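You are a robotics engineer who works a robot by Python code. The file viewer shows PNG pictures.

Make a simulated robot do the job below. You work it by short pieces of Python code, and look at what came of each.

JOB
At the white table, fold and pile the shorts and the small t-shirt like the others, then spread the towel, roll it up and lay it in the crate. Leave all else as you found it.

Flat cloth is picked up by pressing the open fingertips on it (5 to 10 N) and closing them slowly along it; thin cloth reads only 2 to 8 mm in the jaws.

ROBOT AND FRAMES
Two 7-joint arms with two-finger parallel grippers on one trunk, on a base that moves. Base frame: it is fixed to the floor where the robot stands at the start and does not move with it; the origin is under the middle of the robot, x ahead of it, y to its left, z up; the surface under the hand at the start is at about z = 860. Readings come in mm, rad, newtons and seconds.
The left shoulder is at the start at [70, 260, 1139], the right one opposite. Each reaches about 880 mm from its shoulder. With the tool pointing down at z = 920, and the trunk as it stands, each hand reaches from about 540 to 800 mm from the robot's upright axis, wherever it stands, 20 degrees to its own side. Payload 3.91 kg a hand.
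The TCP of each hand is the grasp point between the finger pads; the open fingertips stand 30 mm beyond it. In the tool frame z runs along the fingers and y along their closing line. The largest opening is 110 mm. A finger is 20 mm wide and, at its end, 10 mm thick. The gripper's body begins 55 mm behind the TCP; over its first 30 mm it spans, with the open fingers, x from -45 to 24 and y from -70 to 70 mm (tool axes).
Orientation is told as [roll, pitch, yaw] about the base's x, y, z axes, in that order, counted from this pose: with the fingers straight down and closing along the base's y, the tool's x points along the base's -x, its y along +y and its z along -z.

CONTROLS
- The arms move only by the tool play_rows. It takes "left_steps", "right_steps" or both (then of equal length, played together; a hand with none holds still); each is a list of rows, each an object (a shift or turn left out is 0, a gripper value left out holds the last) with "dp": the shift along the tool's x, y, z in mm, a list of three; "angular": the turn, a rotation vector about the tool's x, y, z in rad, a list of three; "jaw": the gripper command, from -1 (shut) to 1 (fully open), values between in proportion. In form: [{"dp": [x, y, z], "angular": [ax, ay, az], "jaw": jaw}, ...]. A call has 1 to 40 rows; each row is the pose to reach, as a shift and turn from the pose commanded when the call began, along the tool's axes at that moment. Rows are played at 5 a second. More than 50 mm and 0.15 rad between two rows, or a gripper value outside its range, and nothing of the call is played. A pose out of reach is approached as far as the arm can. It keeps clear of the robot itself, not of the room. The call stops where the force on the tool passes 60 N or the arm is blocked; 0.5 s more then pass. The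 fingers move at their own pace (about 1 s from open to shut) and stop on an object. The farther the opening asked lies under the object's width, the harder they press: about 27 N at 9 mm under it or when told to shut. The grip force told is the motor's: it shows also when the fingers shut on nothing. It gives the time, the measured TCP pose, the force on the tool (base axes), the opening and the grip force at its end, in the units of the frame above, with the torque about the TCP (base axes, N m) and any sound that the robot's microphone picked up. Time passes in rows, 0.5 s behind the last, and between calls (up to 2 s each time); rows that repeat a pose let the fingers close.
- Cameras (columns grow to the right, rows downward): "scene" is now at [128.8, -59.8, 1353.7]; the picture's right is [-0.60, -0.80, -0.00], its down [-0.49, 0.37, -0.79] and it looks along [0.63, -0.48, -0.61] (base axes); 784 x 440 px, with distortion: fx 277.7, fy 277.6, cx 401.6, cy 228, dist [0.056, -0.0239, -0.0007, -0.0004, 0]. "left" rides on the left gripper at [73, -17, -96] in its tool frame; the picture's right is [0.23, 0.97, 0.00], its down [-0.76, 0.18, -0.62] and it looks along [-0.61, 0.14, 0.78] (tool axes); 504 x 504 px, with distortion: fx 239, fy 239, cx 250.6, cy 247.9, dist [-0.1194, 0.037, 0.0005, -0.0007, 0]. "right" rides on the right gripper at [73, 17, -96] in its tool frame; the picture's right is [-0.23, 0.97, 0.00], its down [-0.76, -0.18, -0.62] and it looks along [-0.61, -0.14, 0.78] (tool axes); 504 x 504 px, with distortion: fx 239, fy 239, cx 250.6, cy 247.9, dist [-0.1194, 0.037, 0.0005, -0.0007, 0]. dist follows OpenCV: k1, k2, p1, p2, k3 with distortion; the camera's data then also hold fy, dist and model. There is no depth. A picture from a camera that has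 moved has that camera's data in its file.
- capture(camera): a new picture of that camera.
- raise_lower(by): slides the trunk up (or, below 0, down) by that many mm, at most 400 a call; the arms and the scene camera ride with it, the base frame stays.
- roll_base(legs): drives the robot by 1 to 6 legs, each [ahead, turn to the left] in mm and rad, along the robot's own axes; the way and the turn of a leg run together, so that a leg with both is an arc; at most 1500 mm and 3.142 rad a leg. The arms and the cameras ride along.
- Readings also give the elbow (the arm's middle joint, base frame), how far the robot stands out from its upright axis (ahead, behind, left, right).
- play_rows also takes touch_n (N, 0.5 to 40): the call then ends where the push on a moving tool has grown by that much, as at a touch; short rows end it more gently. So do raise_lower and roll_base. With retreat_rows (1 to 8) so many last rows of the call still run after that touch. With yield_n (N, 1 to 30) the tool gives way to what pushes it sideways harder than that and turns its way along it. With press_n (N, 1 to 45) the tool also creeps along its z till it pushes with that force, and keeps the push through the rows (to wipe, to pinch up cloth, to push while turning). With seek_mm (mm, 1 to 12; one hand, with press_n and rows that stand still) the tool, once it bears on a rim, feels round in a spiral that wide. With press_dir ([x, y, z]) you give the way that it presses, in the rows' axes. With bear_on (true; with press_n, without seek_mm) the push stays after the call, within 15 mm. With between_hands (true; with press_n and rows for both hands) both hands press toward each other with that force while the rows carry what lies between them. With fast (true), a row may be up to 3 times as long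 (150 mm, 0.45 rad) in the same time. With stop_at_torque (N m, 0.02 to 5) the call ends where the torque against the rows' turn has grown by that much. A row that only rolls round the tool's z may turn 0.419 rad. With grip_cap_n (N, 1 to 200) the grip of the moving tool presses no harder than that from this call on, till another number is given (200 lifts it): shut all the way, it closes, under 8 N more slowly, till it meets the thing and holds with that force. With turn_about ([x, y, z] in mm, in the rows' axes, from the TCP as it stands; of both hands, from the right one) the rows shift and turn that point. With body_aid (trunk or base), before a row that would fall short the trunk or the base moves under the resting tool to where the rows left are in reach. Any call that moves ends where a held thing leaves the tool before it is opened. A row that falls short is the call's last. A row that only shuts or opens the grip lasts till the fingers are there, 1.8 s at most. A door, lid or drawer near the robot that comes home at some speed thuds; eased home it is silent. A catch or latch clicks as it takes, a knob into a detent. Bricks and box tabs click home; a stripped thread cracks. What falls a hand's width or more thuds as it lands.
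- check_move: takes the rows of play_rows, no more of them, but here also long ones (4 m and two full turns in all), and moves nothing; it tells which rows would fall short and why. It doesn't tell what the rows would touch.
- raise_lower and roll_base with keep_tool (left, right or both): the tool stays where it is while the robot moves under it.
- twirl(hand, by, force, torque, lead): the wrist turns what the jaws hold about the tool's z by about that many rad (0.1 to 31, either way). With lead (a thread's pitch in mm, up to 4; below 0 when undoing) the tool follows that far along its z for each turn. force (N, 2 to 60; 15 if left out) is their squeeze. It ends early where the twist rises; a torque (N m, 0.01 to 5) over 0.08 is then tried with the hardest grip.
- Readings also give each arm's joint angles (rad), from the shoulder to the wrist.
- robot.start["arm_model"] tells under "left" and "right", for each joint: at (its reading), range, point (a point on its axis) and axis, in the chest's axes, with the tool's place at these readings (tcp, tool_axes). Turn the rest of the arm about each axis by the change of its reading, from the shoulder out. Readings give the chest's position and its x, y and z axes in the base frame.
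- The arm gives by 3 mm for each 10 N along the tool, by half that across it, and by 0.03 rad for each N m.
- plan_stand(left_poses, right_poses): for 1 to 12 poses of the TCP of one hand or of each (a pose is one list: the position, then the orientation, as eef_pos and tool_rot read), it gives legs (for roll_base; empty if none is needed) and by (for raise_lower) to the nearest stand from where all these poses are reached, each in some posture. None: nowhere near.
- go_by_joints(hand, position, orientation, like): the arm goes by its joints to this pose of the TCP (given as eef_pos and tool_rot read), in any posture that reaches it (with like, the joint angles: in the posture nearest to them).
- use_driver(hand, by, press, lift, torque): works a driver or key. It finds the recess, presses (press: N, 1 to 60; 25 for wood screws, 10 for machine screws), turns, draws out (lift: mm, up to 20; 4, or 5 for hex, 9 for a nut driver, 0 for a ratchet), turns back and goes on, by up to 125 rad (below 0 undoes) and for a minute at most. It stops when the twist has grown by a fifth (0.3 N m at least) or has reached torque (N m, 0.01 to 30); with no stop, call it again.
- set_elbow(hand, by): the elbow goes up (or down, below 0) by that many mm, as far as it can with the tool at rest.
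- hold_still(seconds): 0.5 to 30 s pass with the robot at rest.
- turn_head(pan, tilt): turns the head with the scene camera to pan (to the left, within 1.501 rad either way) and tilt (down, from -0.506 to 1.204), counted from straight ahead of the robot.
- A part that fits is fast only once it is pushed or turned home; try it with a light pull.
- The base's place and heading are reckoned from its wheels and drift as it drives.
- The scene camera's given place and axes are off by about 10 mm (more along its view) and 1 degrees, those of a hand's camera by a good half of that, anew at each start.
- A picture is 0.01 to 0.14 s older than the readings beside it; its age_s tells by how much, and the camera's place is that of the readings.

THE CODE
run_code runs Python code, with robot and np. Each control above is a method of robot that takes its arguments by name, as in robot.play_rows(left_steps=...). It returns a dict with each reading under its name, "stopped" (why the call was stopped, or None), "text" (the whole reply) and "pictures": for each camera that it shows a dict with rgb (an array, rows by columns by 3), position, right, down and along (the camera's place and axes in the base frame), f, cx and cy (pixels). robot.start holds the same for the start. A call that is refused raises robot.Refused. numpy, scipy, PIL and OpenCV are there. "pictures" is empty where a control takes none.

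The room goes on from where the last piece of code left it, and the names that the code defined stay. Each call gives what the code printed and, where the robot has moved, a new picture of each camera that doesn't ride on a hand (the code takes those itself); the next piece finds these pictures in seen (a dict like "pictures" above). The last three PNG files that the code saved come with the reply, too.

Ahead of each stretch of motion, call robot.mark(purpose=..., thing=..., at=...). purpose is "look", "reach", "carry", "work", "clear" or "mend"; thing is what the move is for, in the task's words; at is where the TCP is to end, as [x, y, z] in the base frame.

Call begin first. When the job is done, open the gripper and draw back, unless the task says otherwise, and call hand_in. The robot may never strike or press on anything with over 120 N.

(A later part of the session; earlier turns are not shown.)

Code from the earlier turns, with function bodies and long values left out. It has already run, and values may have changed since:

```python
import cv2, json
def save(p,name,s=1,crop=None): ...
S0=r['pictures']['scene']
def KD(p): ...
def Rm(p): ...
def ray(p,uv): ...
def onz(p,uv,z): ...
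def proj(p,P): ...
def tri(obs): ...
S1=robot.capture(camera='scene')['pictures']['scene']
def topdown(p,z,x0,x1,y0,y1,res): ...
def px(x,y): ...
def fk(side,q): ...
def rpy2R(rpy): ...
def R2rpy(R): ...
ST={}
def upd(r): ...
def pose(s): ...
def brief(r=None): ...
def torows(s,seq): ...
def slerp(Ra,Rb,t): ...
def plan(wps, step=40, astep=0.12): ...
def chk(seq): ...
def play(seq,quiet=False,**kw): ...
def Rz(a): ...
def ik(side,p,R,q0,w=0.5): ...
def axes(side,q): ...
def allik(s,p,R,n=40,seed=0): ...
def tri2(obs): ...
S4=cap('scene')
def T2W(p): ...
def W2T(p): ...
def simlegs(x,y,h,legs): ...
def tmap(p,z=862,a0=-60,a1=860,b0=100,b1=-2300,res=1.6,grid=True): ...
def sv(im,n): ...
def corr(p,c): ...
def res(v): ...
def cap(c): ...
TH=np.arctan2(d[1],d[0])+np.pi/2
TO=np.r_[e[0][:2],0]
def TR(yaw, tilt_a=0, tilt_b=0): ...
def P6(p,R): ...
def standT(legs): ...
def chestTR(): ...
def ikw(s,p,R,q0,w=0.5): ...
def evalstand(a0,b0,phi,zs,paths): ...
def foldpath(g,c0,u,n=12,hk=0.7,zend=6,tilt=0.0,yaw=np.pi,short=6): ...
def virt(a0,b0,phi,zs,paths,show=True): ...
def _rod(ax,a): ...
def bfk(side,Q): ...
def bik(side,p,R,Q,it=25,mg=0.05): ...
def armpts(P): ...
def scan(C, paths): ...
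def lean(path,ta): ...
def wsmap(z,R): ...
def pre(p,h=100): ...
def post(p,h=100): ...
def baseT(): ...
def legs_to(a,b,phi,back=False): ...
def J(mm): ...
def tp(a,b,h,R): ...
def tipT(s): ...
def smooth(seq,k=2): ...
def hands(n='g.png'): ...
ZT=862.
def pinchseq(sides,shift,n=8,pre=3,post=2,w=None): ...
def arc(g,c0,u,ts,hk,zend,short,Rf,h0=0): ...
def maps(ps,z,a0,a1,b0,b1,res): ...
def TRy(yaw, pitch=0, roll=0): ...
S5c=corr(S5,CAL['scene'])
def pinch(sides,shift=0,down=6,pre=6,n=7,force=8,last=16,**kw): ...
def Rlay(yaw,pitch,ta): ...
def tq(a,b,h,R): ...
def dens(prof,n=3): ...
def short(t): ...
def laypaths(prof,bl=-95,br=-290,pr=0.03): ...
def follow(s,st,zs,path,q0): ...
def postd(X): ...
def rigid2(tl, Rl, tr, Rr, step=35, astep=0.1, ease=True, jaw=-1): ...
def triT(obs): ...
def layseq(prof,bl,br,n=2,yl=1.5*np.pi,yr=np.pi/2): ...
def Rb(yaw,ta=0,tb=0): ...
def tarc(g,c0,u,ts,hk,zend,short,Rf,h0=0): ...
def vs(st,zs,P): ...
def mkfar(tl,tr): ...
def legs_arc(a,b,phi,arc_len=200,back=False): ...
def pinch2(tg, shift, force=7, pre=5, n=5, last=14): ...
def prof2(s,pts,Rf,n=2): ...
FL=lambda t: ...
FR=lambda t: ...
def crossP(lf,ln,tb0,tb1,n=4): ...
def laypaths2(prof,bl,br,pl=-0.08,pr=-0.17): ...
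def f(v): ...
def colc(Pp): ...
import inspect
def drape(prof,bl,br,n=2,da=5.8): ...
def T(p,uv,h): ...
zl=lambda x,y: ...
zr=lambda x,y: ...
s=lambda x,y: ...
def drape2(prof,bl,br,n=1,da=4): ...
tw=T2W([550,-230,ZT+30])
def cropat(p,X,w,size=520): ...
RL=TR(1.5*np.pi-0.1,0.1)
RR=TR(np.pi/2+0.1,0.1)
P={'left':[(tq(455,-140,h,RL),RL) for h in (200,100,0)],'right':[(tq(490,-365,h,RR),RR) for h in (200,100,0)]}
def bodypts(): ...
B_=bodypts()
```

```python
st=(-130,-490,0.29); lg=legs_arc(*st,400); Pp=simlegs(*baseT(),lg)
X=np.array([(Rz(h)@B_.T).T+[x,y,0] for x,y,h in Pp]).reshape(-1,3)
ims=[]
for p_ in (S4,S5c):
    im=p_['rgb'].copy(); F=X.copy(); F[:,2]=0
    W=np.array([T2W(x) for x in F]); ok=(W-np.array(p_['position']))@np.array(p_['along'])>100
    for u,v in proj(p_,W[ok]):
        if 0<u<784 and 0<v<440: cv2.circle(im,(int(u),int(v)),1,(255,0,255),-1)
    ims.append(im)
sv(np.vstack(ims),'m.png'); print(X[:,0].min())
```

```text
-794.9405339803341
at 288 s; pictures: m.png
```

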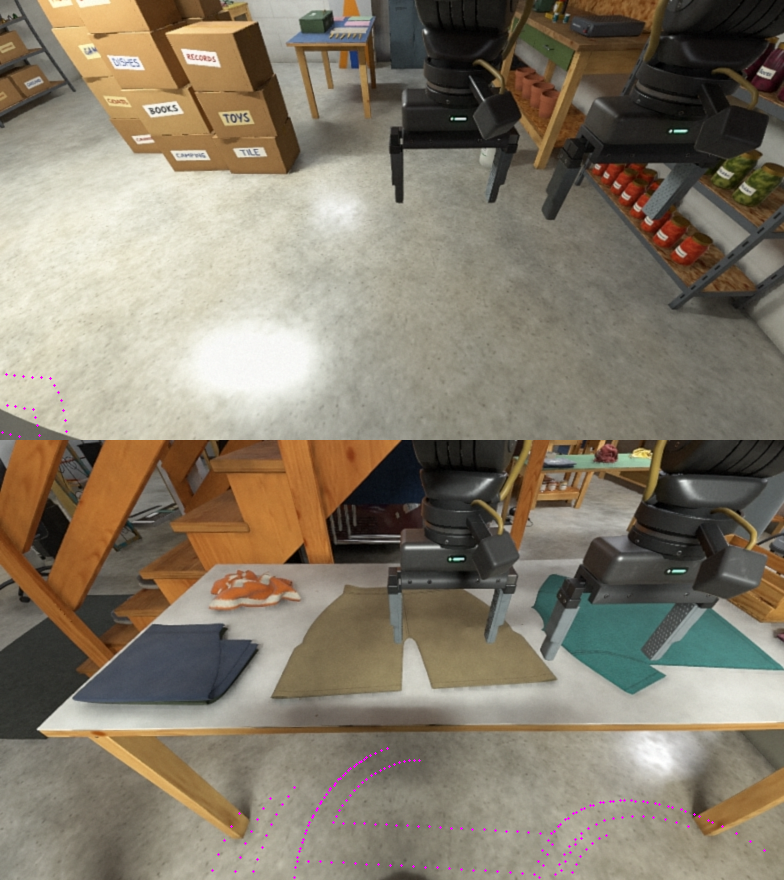

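```python
robot.mark(purpose='reach',thing='towel',at=list(T2W([450,-250,ZT+200])))
r=upd(robot.roll_base(legs=lg)); brief(r)
print(baseT(),tipT('left'),tipT('right'))
p=cap('scene'); save(p,'s.png',2)
L,R=hands('g.png')
```

```text
left [452.2, -665.8, 1102.5] [0.0, -0.077, -0.442] F [-0.2, -0.3, 0.2] gap 25.7 gf 0.0 elb [233.0, -571.0, 1461.0] q [1.913, 0.475, -2.047, 2.121, -1.07, 0.084, 1.763]
right [773.9, -833.0, 1102.4] [0.002, -0.171, 2.702] F [-0.2, 0.0, -0.2] gap 26.0 gf 0.0 elb [930.0, -1054.0, 1412.0] q [1.758, 0.567, -1.838, 1.909, -1.204, 0.159, 1.187]
t 300.4 base [339.0, -1135.6, 0.971] out [560.0, 280.0, 480.0, 510.0] chest [342.5, -1135.2, 1357.4]
>> cut short: leg 3
[-114.63 -488.42    0.27] [ 271.07 -200.08  209.82] [ 408.04 -527.75  209.14]
at 300 s; pictures: scene, s.png, g.png
```

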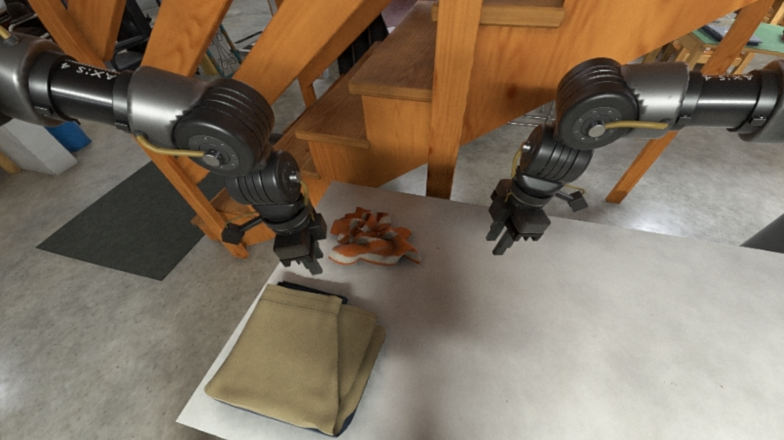

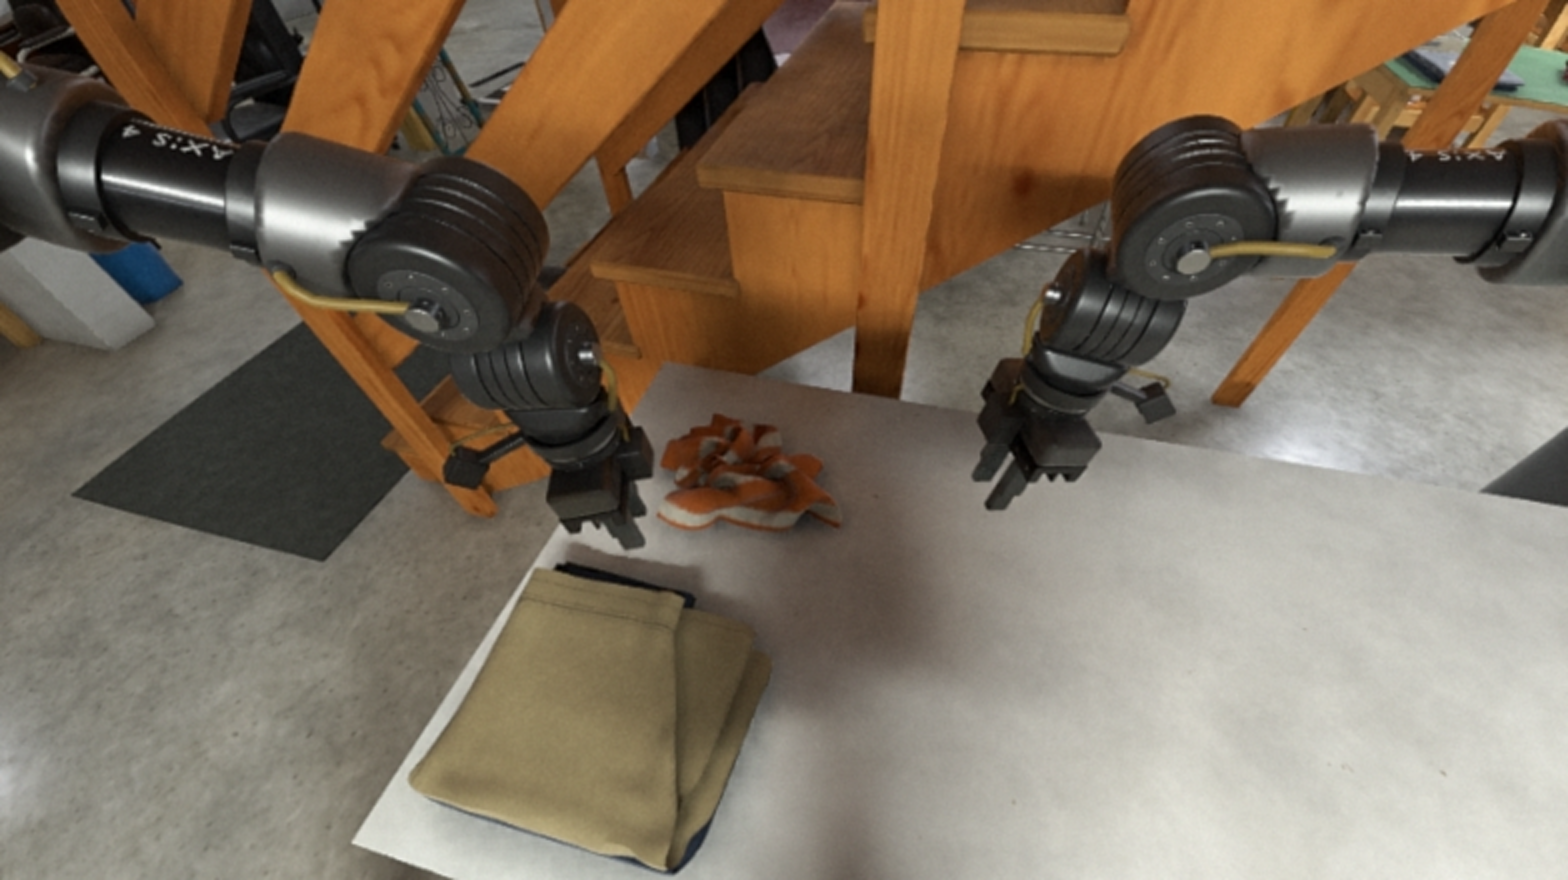

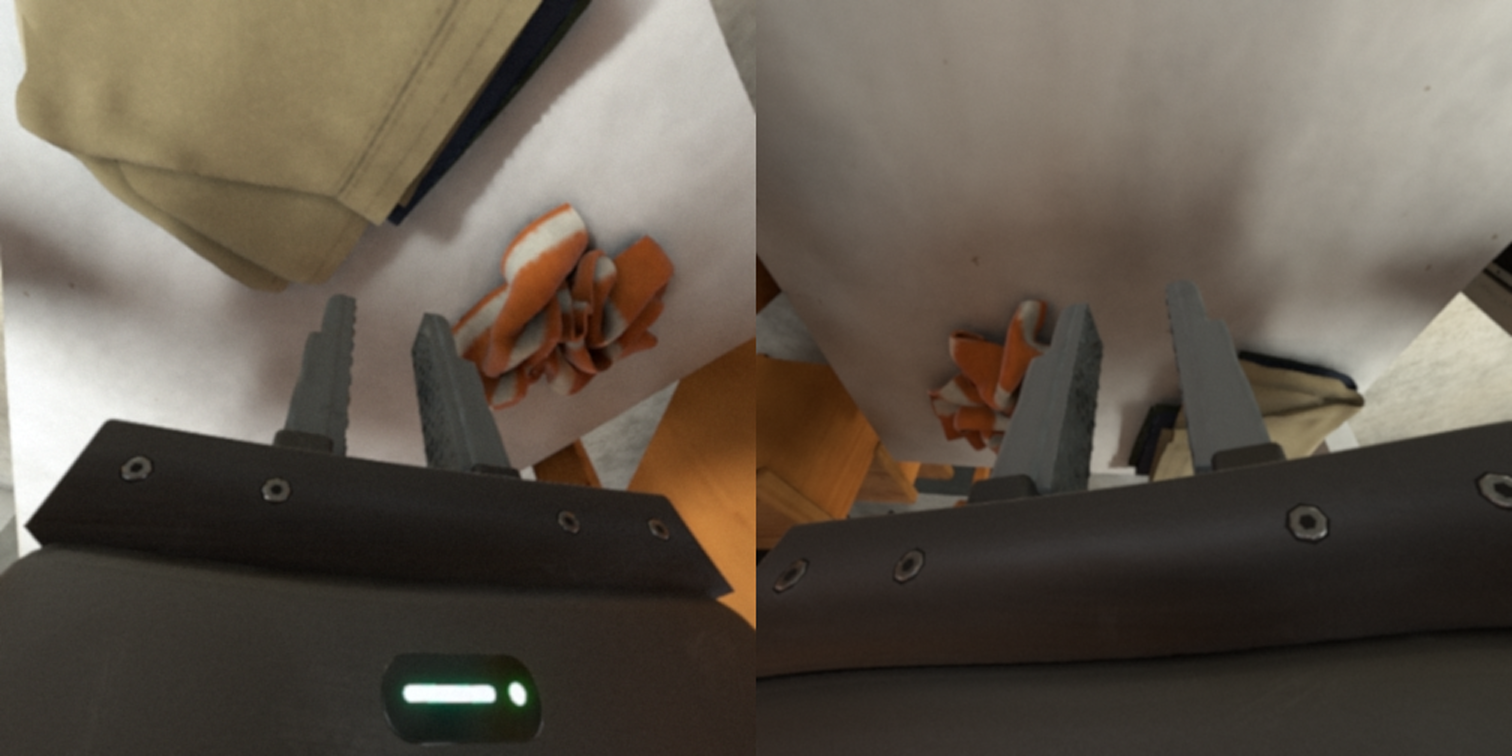

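```python
print(r['stopped']); print(r['text'])
sv(tmap(p,ZT,-60,820,80,-1000,1.0),'m.png')
im=np.hstack([cropat(p,tw,60,760),cropat(L,tw,95,760)])
sv((255*(im/255.)**0.75).astype('uint8'),'z.png')
```

```text
None
time_s: 300.4
left_eef_pos: [452.2, -665.8, 1102.5]
left_tool_rot: [0.0, -0.077, -0.442]
left_ft_force: [-0.2, -0.3, 0.2]
left_ft_torque: [0.04, -0.04, -0.01]
left_finger_gap: 25.7
left_gripper_force: 0.0
left_joint angles: [1.913, 0.475, -2.047, 2.121, -1.07, 0.084, 1.763]
left_elbow: [233.0, -571.0, 1461.0]
right_eef_pos: [773.9, -833.0, 1102.4]
right_tool_rot: [0.002, -0.171, 2.702]
right_ft_force: [-0.2, 0.0, -0.2]
right_ft_torque: [0.0, -0.02, -0.01]
right_finger_gap: 26.0
right_gripper_force: 0.0
right_joint angles: [1.758, 0.567, -1.838, 1.909, -1.204, 0.159, 1.187]
right_elbow: [930.0, -1054.0, 1412.0]
trunk travel left (down, up): [-867.0, 73.0]
robot x, y, heading: [339.0, -1135.6, 0.971]
stands out: [560.0, 280.0, 480.0, 510.0]
chest position: [342.5, -1135.2, 1357.4]
chest axes: [[0.5667, 0.8239, -0.0008], [-0.8239, 0.5667, 0.0006], [0.001, 0.0003, 1.0]]
head pan, tilt: [-0.002, 0.85]
cut short: leg 3
at 300 s; pictures: m.png, z.png
```

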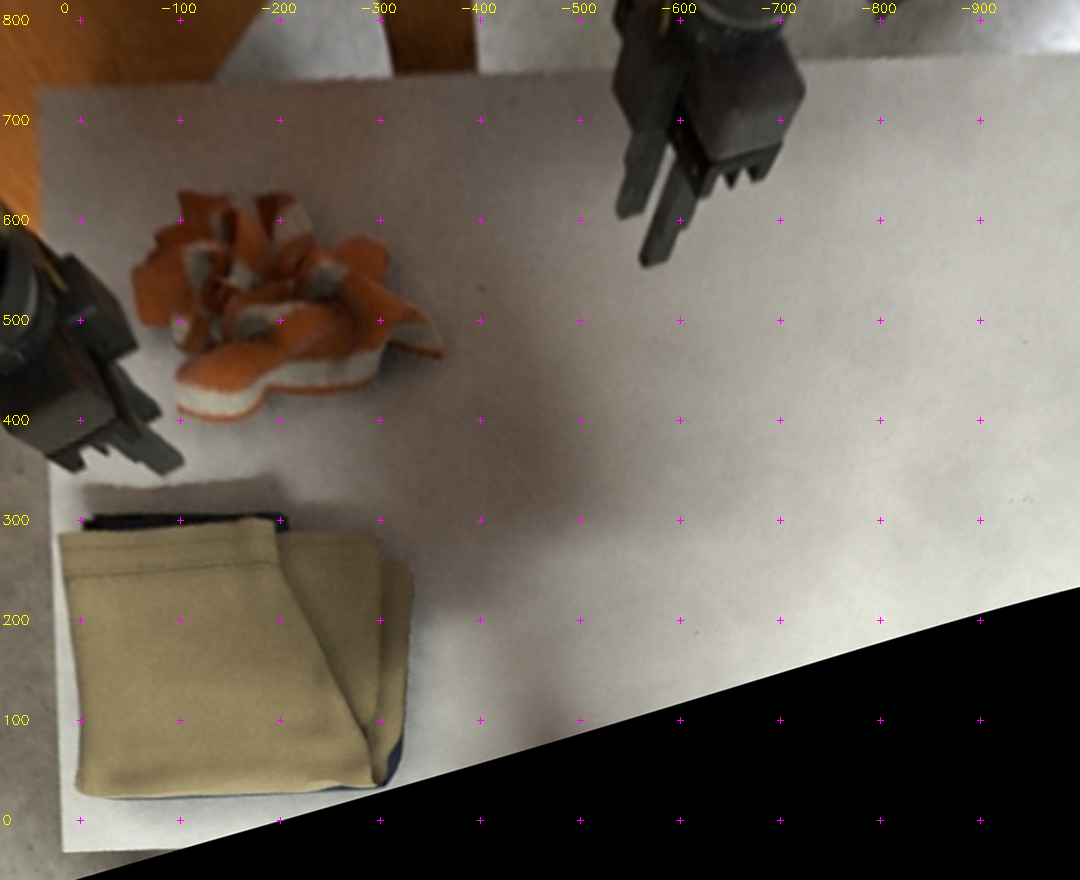

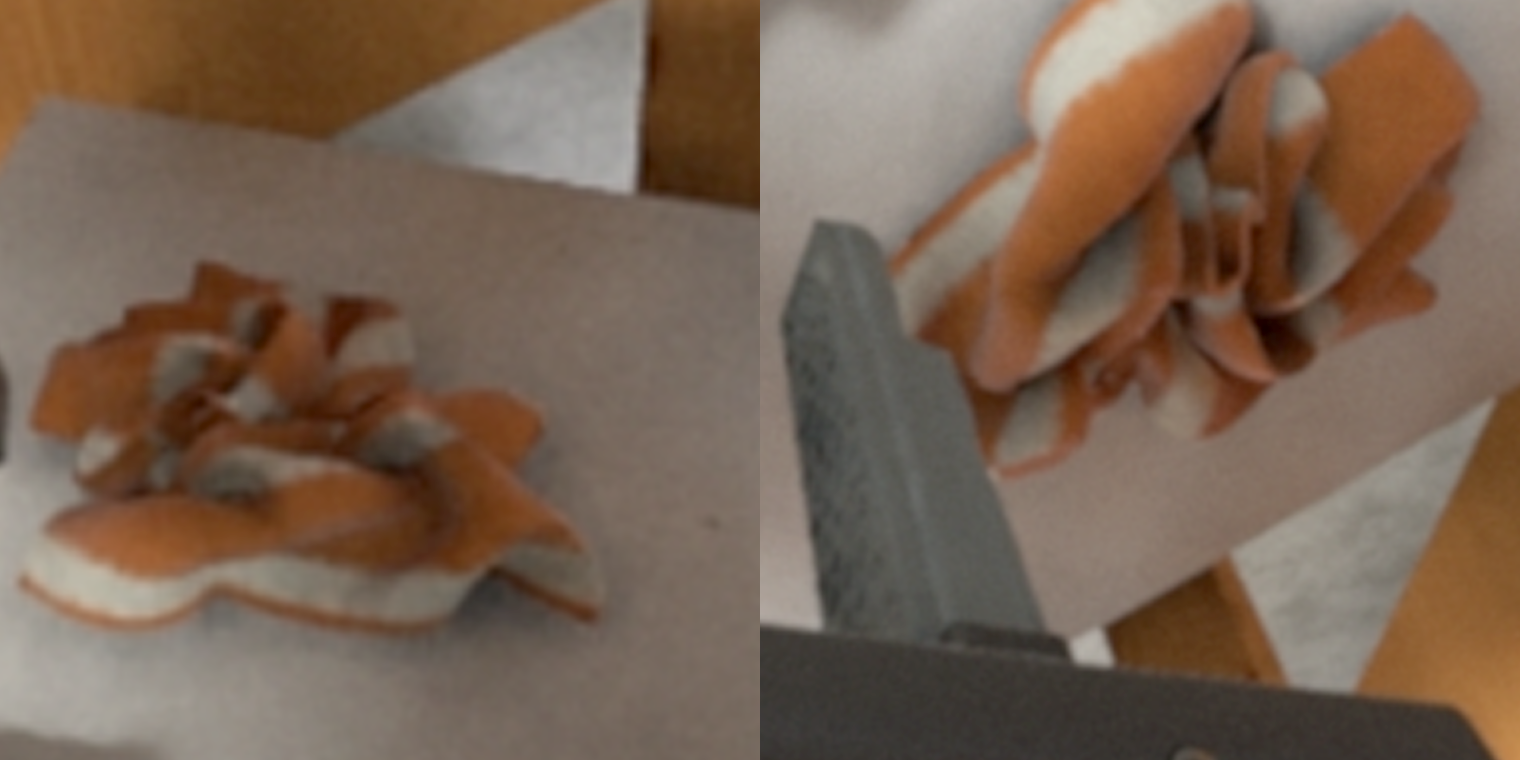

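```python
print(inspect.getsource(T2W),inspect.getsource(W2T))
TH_old,TO_old=TH,np.array(TO,float).copy()
TO=T2W([-31,18,0]); TH=TH+0.0325
print(TH,TO,baseT(),tipT('left'),tipT('right'))
sv(tmap(p,ZT,-60,820,80,-1000,1.0),'m.png')
def uncrop(p,X,w,size,x,y):
    u,v=proj(p,np.array(X)[None])[0]; return (u-w+x*2*w/size,v-w+y*2*w/size)
cl=uncrop(p,tw,60,760,22,580); cr=uncrop(p,tw,60,760,598,618)
print('left corner',triT([(p,cl),(L,(570/1.5,204/1.5))]),'right',triT([(p,cr),(R,((1046-756)/1.5,303/1.5))]))
print(T(p,[cl,cr],3))
im=np.hstack([cv2.resize(L['rgb'][120:280,290:460],None,fx=4.7,fy=4.7,interpolation=cv2.INTER_CUBIC),cv2.resize(R['rgb'][180:300,100:220],None,fx=752/120,fy=752/120,interpolation=cv2.INTER_CUBIC)])
sv((255*(im/255.)**0.7).astype('uint8'),'z.png')
```

```text
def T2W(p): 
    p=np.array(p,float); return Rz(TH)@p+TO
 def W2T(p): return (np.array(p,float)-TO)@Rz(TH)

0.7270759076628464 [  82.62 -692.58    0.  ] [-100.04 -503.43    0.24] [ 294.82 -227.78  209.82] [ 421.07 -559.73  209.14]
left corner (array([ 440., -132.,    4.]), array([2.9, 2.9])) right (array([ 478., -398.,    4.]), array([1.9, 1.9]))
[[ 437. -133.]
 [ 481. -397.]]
at 300 s; pictures: m.png, z.png
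```

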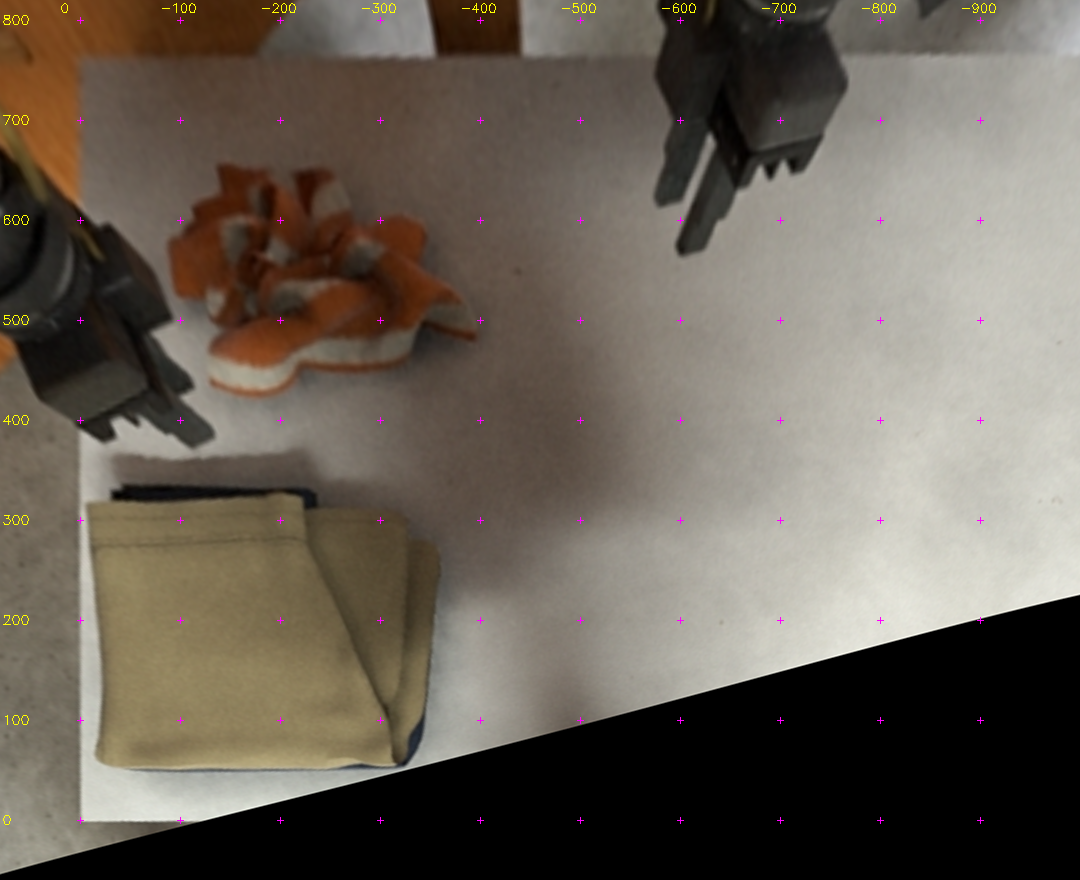

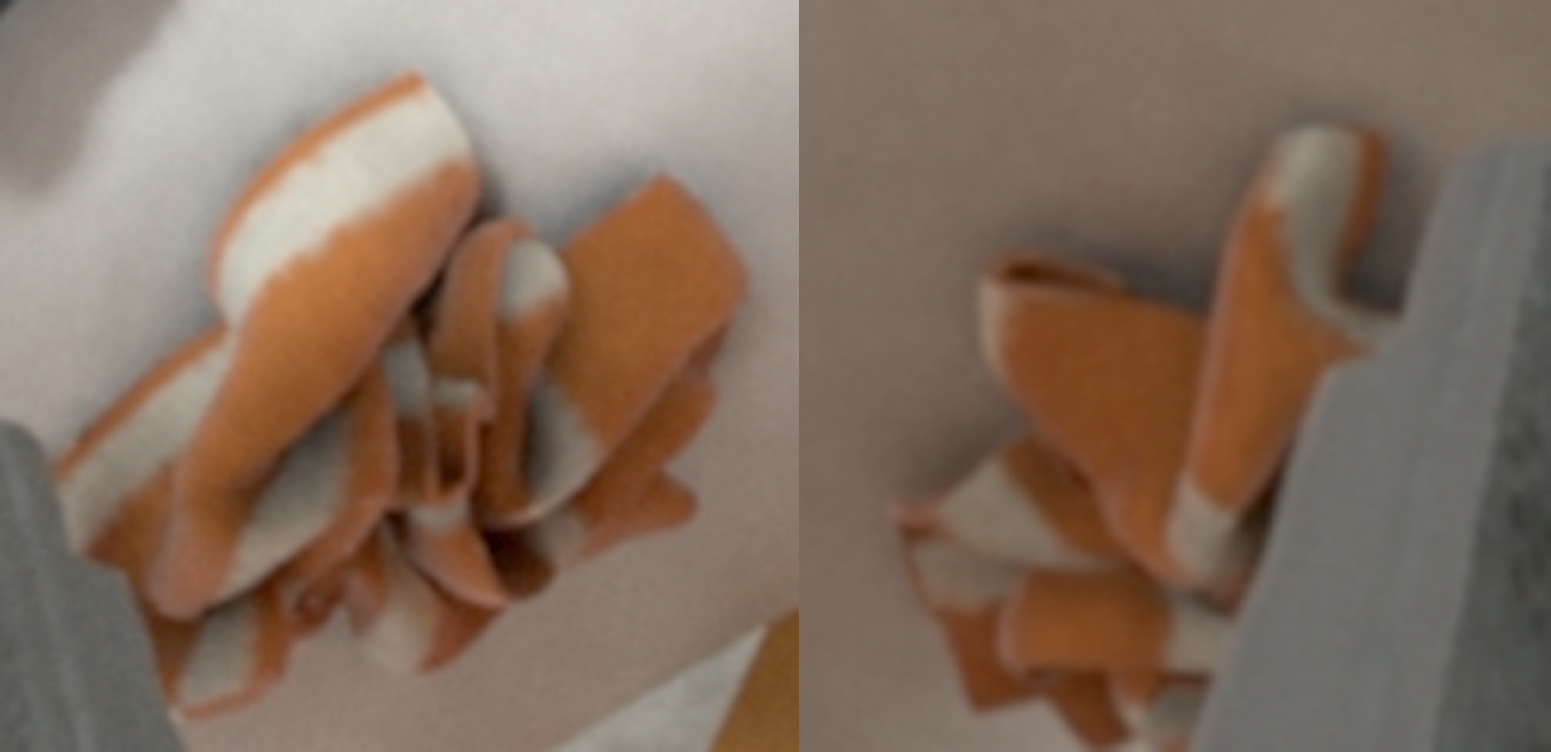

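```python
RL=TR(1.5*np.pi,0.1); RR=TR(np.pi/2,0.1)
seq=smooth(plan({'left':[(tp(400,-150,150,RL),RL,J(50)),(tp(425,-140,100,RL),RL,J(50))],'right':[(tp(455,-430,150,RR),RR,J(50)),(tp(472,-392,100,RR),RR,J(50))]},step=30),2)
r=chk(seq)
if 'every row' in r['text']:
    robot.mark(purpose='reach',thing='towel corners',at=list(seq['left'][-1][0]))
    r=play(seq)
    L,R=hands('g.png'); p=cap('scene')
```

```text
check(9 rows): every row is in reach
left [490.3, -516.7, 992.3] [0.101, -0.002, -0.839] F [-0.2, -0.2, 0.3] gap 49.7 gf 0.0 elb [268.0, -565.0, 1374.0] q [1.667, 0.401, -2.169, 1.47, -0.951, 0.066, 0.852]
right [693.5, -673.6, 992.2] [-0.106, 0.0, 2.297] F [0.1, -0.1, 0.1] gap 49.9 gf 0.1 elb [769.0, -888.0, 1345.0] q [1.573, -0.052, -2.009, 1.201, -1.155, 0.049, 1.529]
t 303.5 base [339.0, -1135.6, 0.971] out [650.0, 280.0, 470.0, 320.0] chest [341.3, -1135.6, 1357.1]
>> left joints allow a turn about the tool's z of: [4.014, -2.269]
>> right joints allow a turn about the tool's z of: [1.571, -4.887]
at 303 s; pictures: scene, g.png
```

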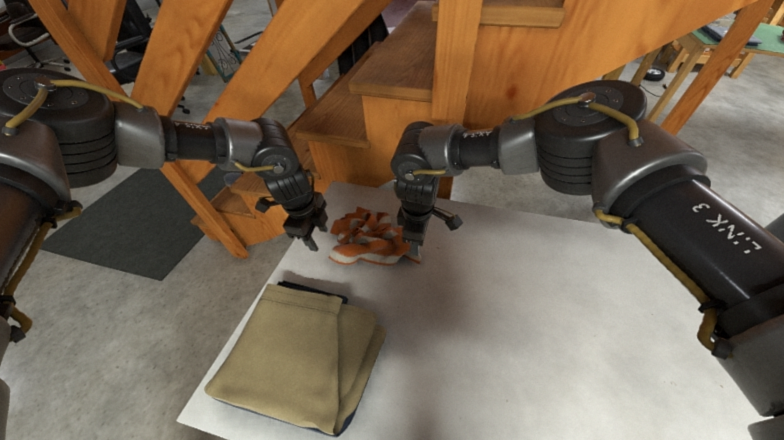

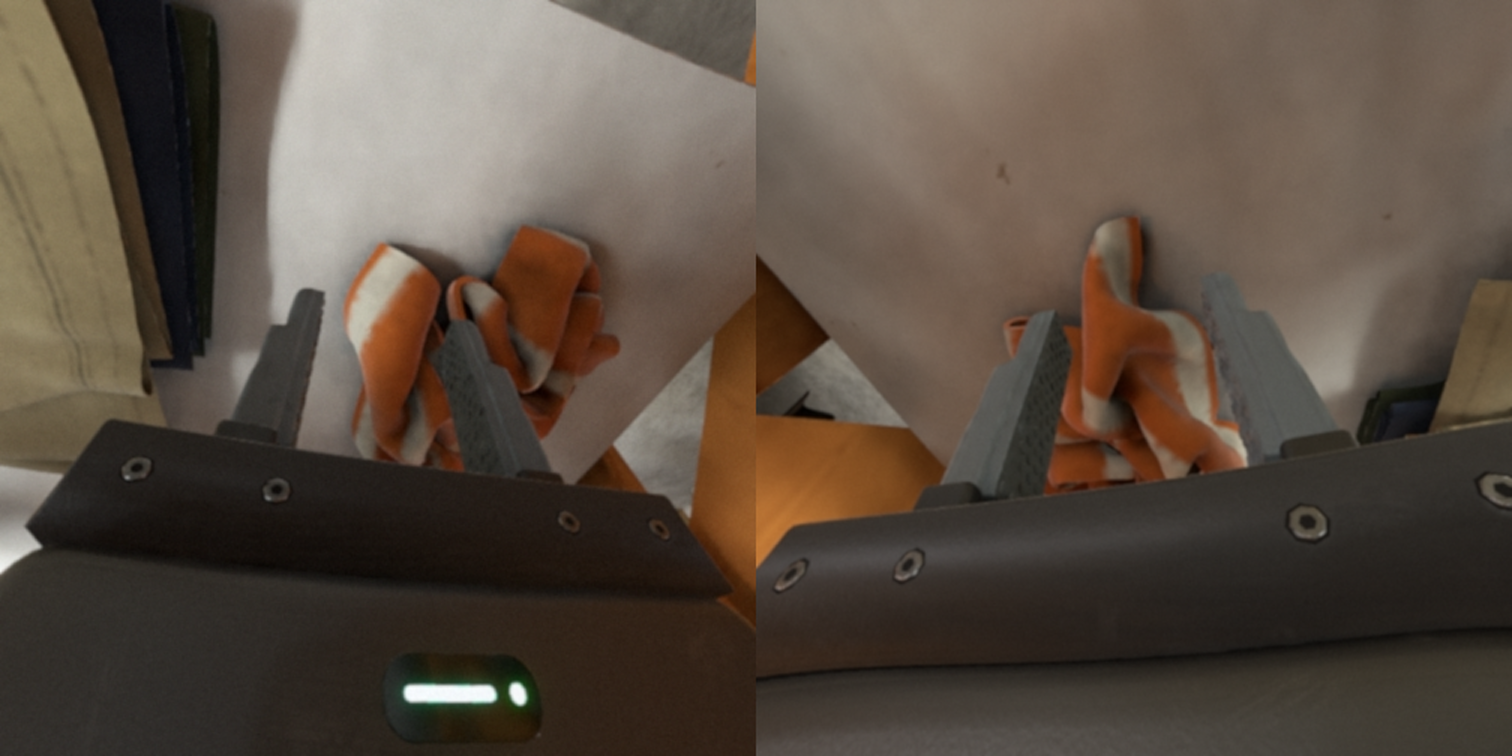

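```python
def zoom(p,x0,y0,w,size=780,g=0.7):
    im=cv2.resize(p['rgb'][y0:y0+w,x0:x0+w],(size,size),interpolation=cv2.INTER_CUBIC); return (255*(im/255.)**g).astype('uint8')
sv(np.hstack([zoom(L,215,140,130),zoom(R,180,130,130)]),'z.png')
L1,R1=L,R
im=np.hstack([cropat(S0,tw,65,780),cropat(S1,tw,90,780)]); sv((255*(im/255.)**0.7).astype('uint8'),'m.png')
```

```text
at 303 s; pictures: z.png, m.png
```

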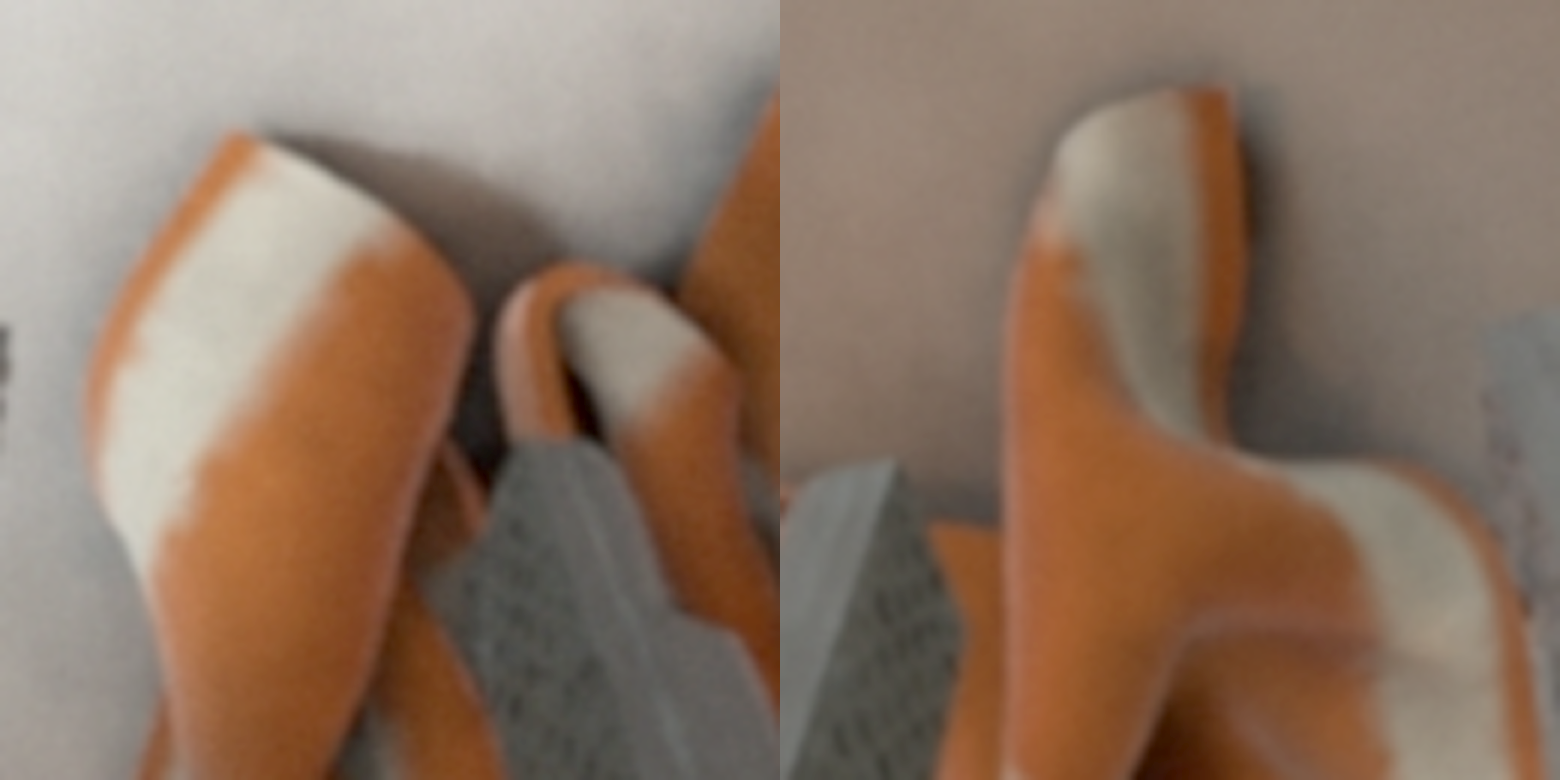

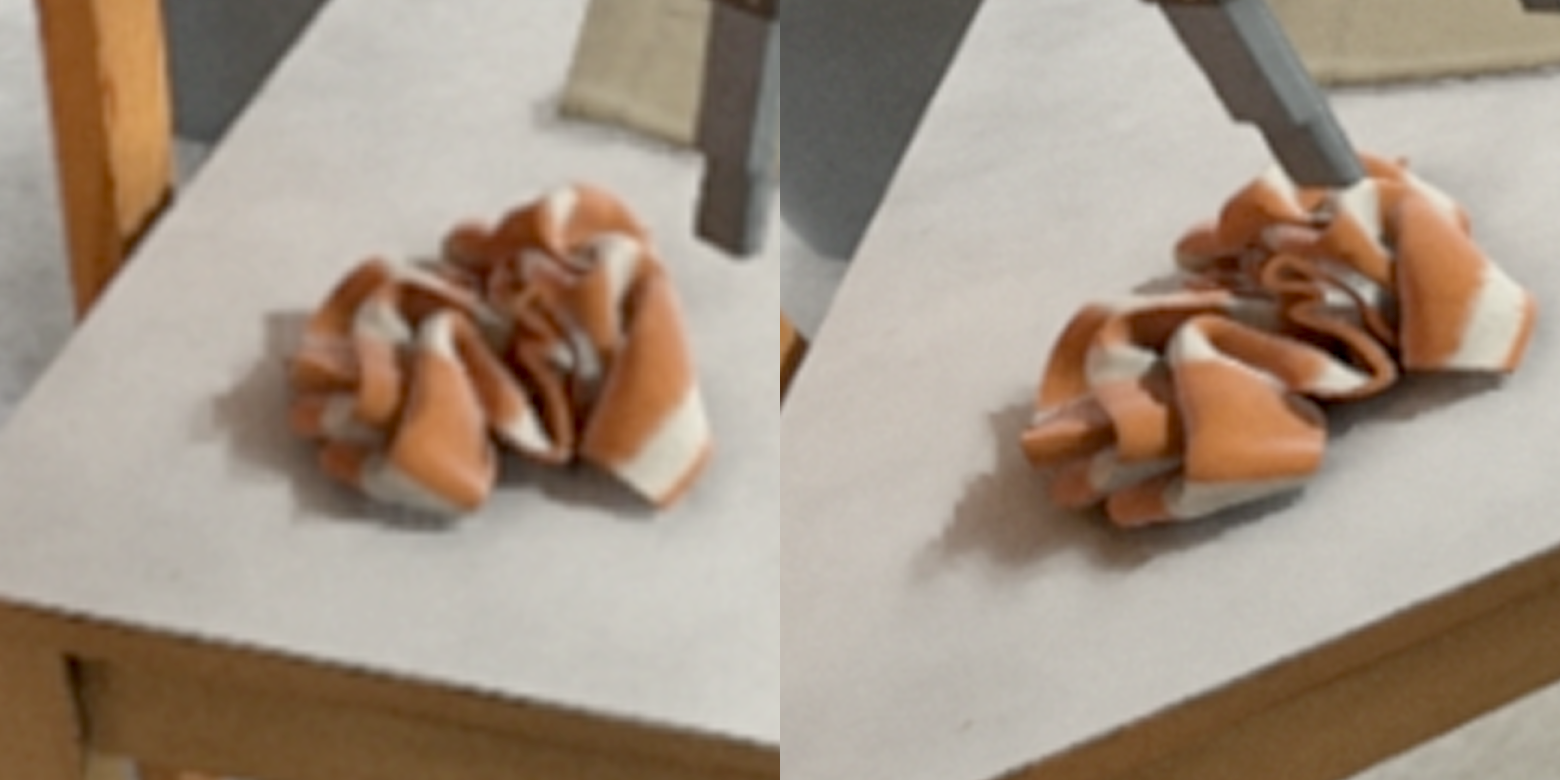

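```python
zl=lambda x,y:(215+x/6,140+y/6); zr=lambda x,y:(180+(x-780)/6,130+y/6)
pS=[v for v in [seen.get('scene')]][0]
print('L hem',T(L,[zl(235,130),zl(160,240),zl(100,340),zl(85,410)],3).tolist())
print('R hem',T(R,[zr(1232,88),zr(1246,200),zr(1240,320)],3).tolist())
print('L stripe end',triT([(L,zl(395,215)),(S1,uncrop(S1,tw,90,780,1448-780,370))]))
for h in (15,25,35): print(h,'L stripe',T(L,zl(395,215),h).tolist(),'ridge',T(L,[zl(470,310),zl(420,470)],h).tolist(),'| R stripe',T(R,zr(1040,215),h).tolist(),'ridge',T(R,[zr(1005,330),zr(1003,500)],h).tolist())
for h in (15,25,35): print(h,T(p,[uncrop(p,tw,60,760,48,530),uncrop(p,tw,60,760,578,548),uncrop(p,tw,60,760,555,510)],h).tolist())
print(W2T(L['position']),W2T(R['position']))
```

```text
L hem [[439.0, -139.0], [432.0, -160.0], [425.0, -180.0], [425.0, -194.0]]
R hem [[474.0, -401.0], [476.0, -384.0], [481.0, -364.0]]
L stripe end (array([ 446., -119.,   84.]), array([3.7, 3.7]))
15 L stripe [[466.0, -143.0]] ridge [[484.0, -157.0], [485.0, -189.0]] | R stripe [[504.0, -392.0]] ridge [[515.0, -375.0], [526.0, -345.0]]
25 L stripe [[462.0, -140.0]] ridge [[479.0, -153.0], [481.0, -183.0]] | R stripe [[501.0, -395.0]] ridge [[512.0, -379.0], [522.0, -351.0]]
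35 L stripe [[459.0, -136.0]] ridge [[475.0, -148.0], [477.0, -177.0]] | R stripe [[498.0, -398.0]] ridge [[508.0, -383.0], [517.0, -356.0]]
15 [[459.0, -138.0], [508.0, -381.0], [527.0, -366.0]]
25 [[452.0, -143.0], [501.0, -382.0], [520.0, -367.0]]
35 [[446.0, -148.0], [494.0, -383.0], [513.0, -369.0]]
[ 393.61  -66.12 1091.82] [ 441.01 -457.8  1080.62]
at 303 s; pictures: none, as the robot has not moved
```

```python
RL=TR(1.5*np.pi-0.25,0.03); RR=TR(np.pi/2-0.19,0.03)
gl=(441.5,-164.5); gr=(482,-382)
seq=smooth(plan({'left':[(tp(*gl,45,RL),RL,J(39)),(tp(*gl,12,RL),RL,J(39))],'right':[(tp(*gr,45,RR),RR,J(39)),(tp(*gr,12,RR),RR,J(39))]},step=[22,12]),1)
r=chk(seq)
if 'every row' in r['text']:
    robot.mark(purpose='reach',thing='towel corners',at=list(seq['left'][-1][0]))
    r=play(seq)
    L,R=hands('g.png')
```

```text
check(6 rows): every row is in reach
left [521.1, -522.9, 903.8] [0.026, 0.009, -1.101] F [-0.3, -0.1, 1.0] gap 38.7 gf 0.1 elb [329.0, -591.0, 1302.0] q [1.482, 0.222, -2.217, 1.131, -0.904, 0.162, 0.506]
right [695.3, -658.0, 903.6] [-0.024, -0.004, 2.112] F [-0.1, -0.2, 0.0] gap 38.9 gf 0.0 elb [719.0, -877.0, 1268.0] q [1.374, -0.183, -2.082, 0.756, -1.089, 0.171, 1.466]
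t 305.2 base [339.0, -1135.6, 0.971] out [660.0, 280.0, 400.0, 330.0] chest [341.4, -1135.3, 1354.2]
>> left joints allow a turn about the tool's z of: [3.665, -2.967]
>> right joints allow a turn about the tool's z of: [3.491, -4.887]
at 305 s; pictures: scene, g.png
```

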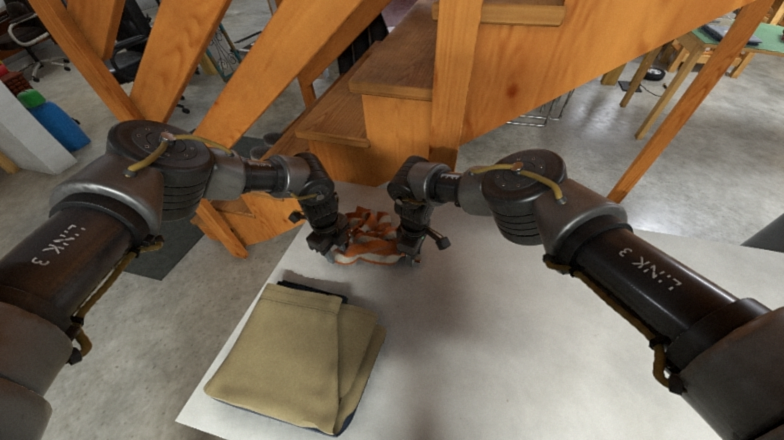

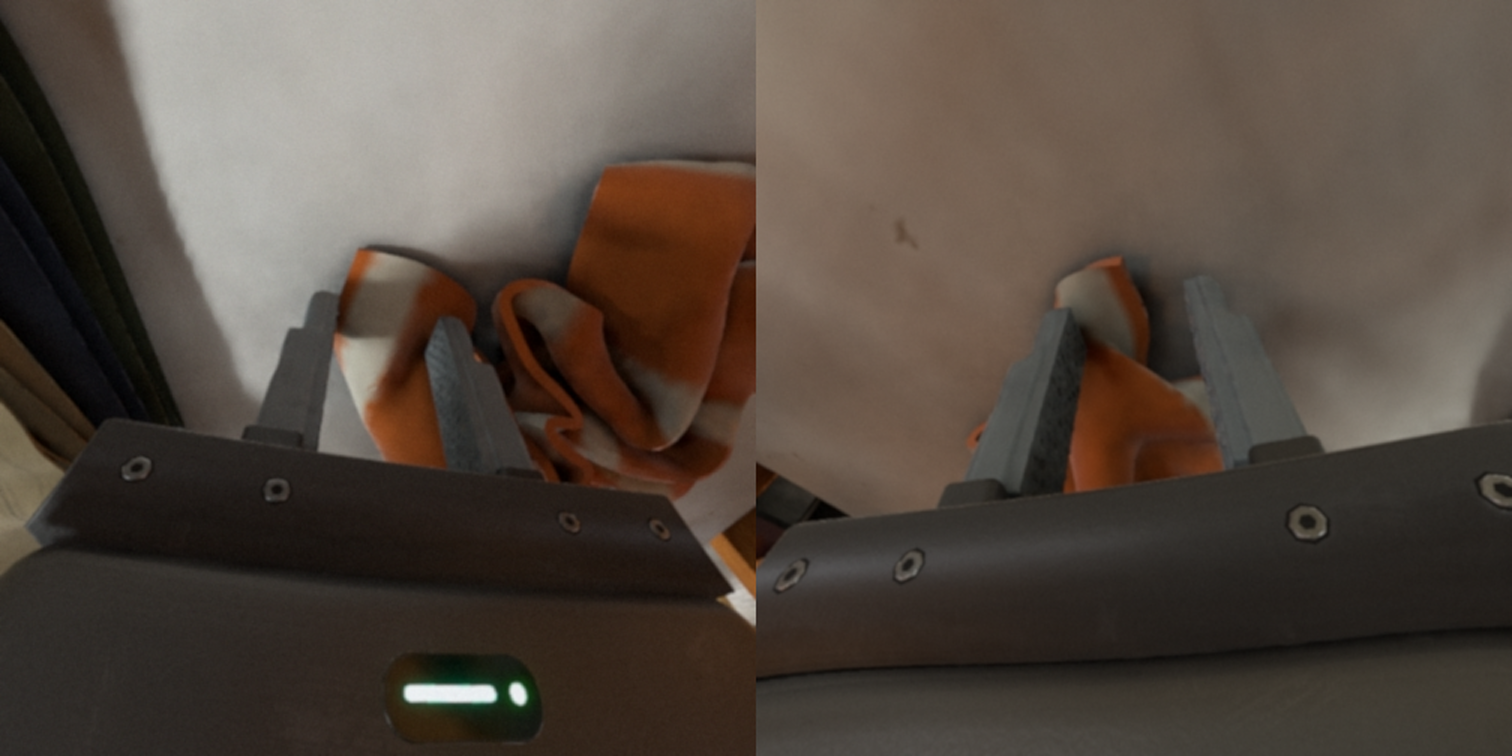

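```python
sv(np.hstack([zoom(L,195,150,150,g=0.55),zoom(R,175,150,150,g=0.55)]),'z.png')
```

```text
at 305 s; pictures: z.png
```

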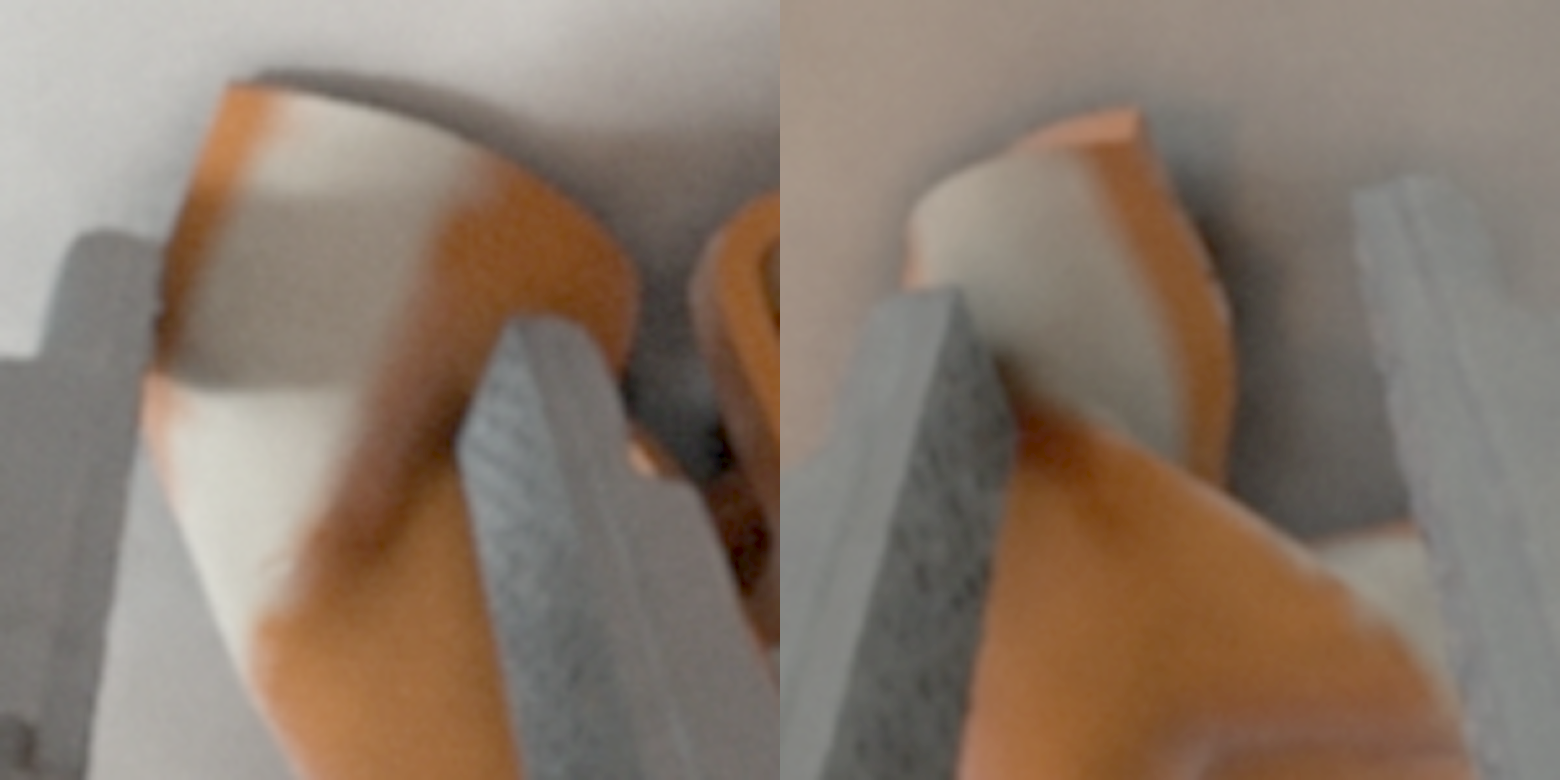

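```python
robot.mark(purpose='reach',thing='towel corners',at=list(tp(*gl,2,RL)))
r=pinch2({'left':(gl[0]-2,gl[1]+0.5,9),'right':(gr[0],gr[1],7)},0,force=6,pre=3,n=4,last=16)
print(tipT('left'),tipT('right'))
L,R=hands('g.png')
sv(np.hstack([zoom(L,195,150,150,g=0.55),zoom(R,175,150,150,g=0.55)]),'z.png')
```

```text
left [519.8, -523.2, 901.2] [0.03, 0.005, -1.1] F [0.8, 0.2, 5.8] gap 7.7 gf 19.1 elb [327.0, -591.0, 1299.0] q [1.473, 0.225, -2.213, 1.126, -0.899, 0.162, 0.501]
right [697.1, -657.7, 895.1] [-0.026, -0.009, 2.108] F [0.9, 0.6, 6.1] gap 8.6 gf 4.9 elb [714.0, -877.0, 1260.0] q [1.353, -0.195, -2.094, 0.71, -1.075, 0.182, 1.447]
t 312.5 base [339.0, -1135.6, 0.971] out [660.0, 280.0, 400.0, 330.0] chest [341.0, -1136.5, 1354.2]
>> left joints allow a turn about the tool's z of: [3.665, -2.967]
>> right joints allow a turn about the tool's z of: [3.491, -4.712]
[ 440.12 -164.13    9.16] [ 483.09 -382.26    3.02]
at 313 s; pictures: scene, g.png, z.png
```

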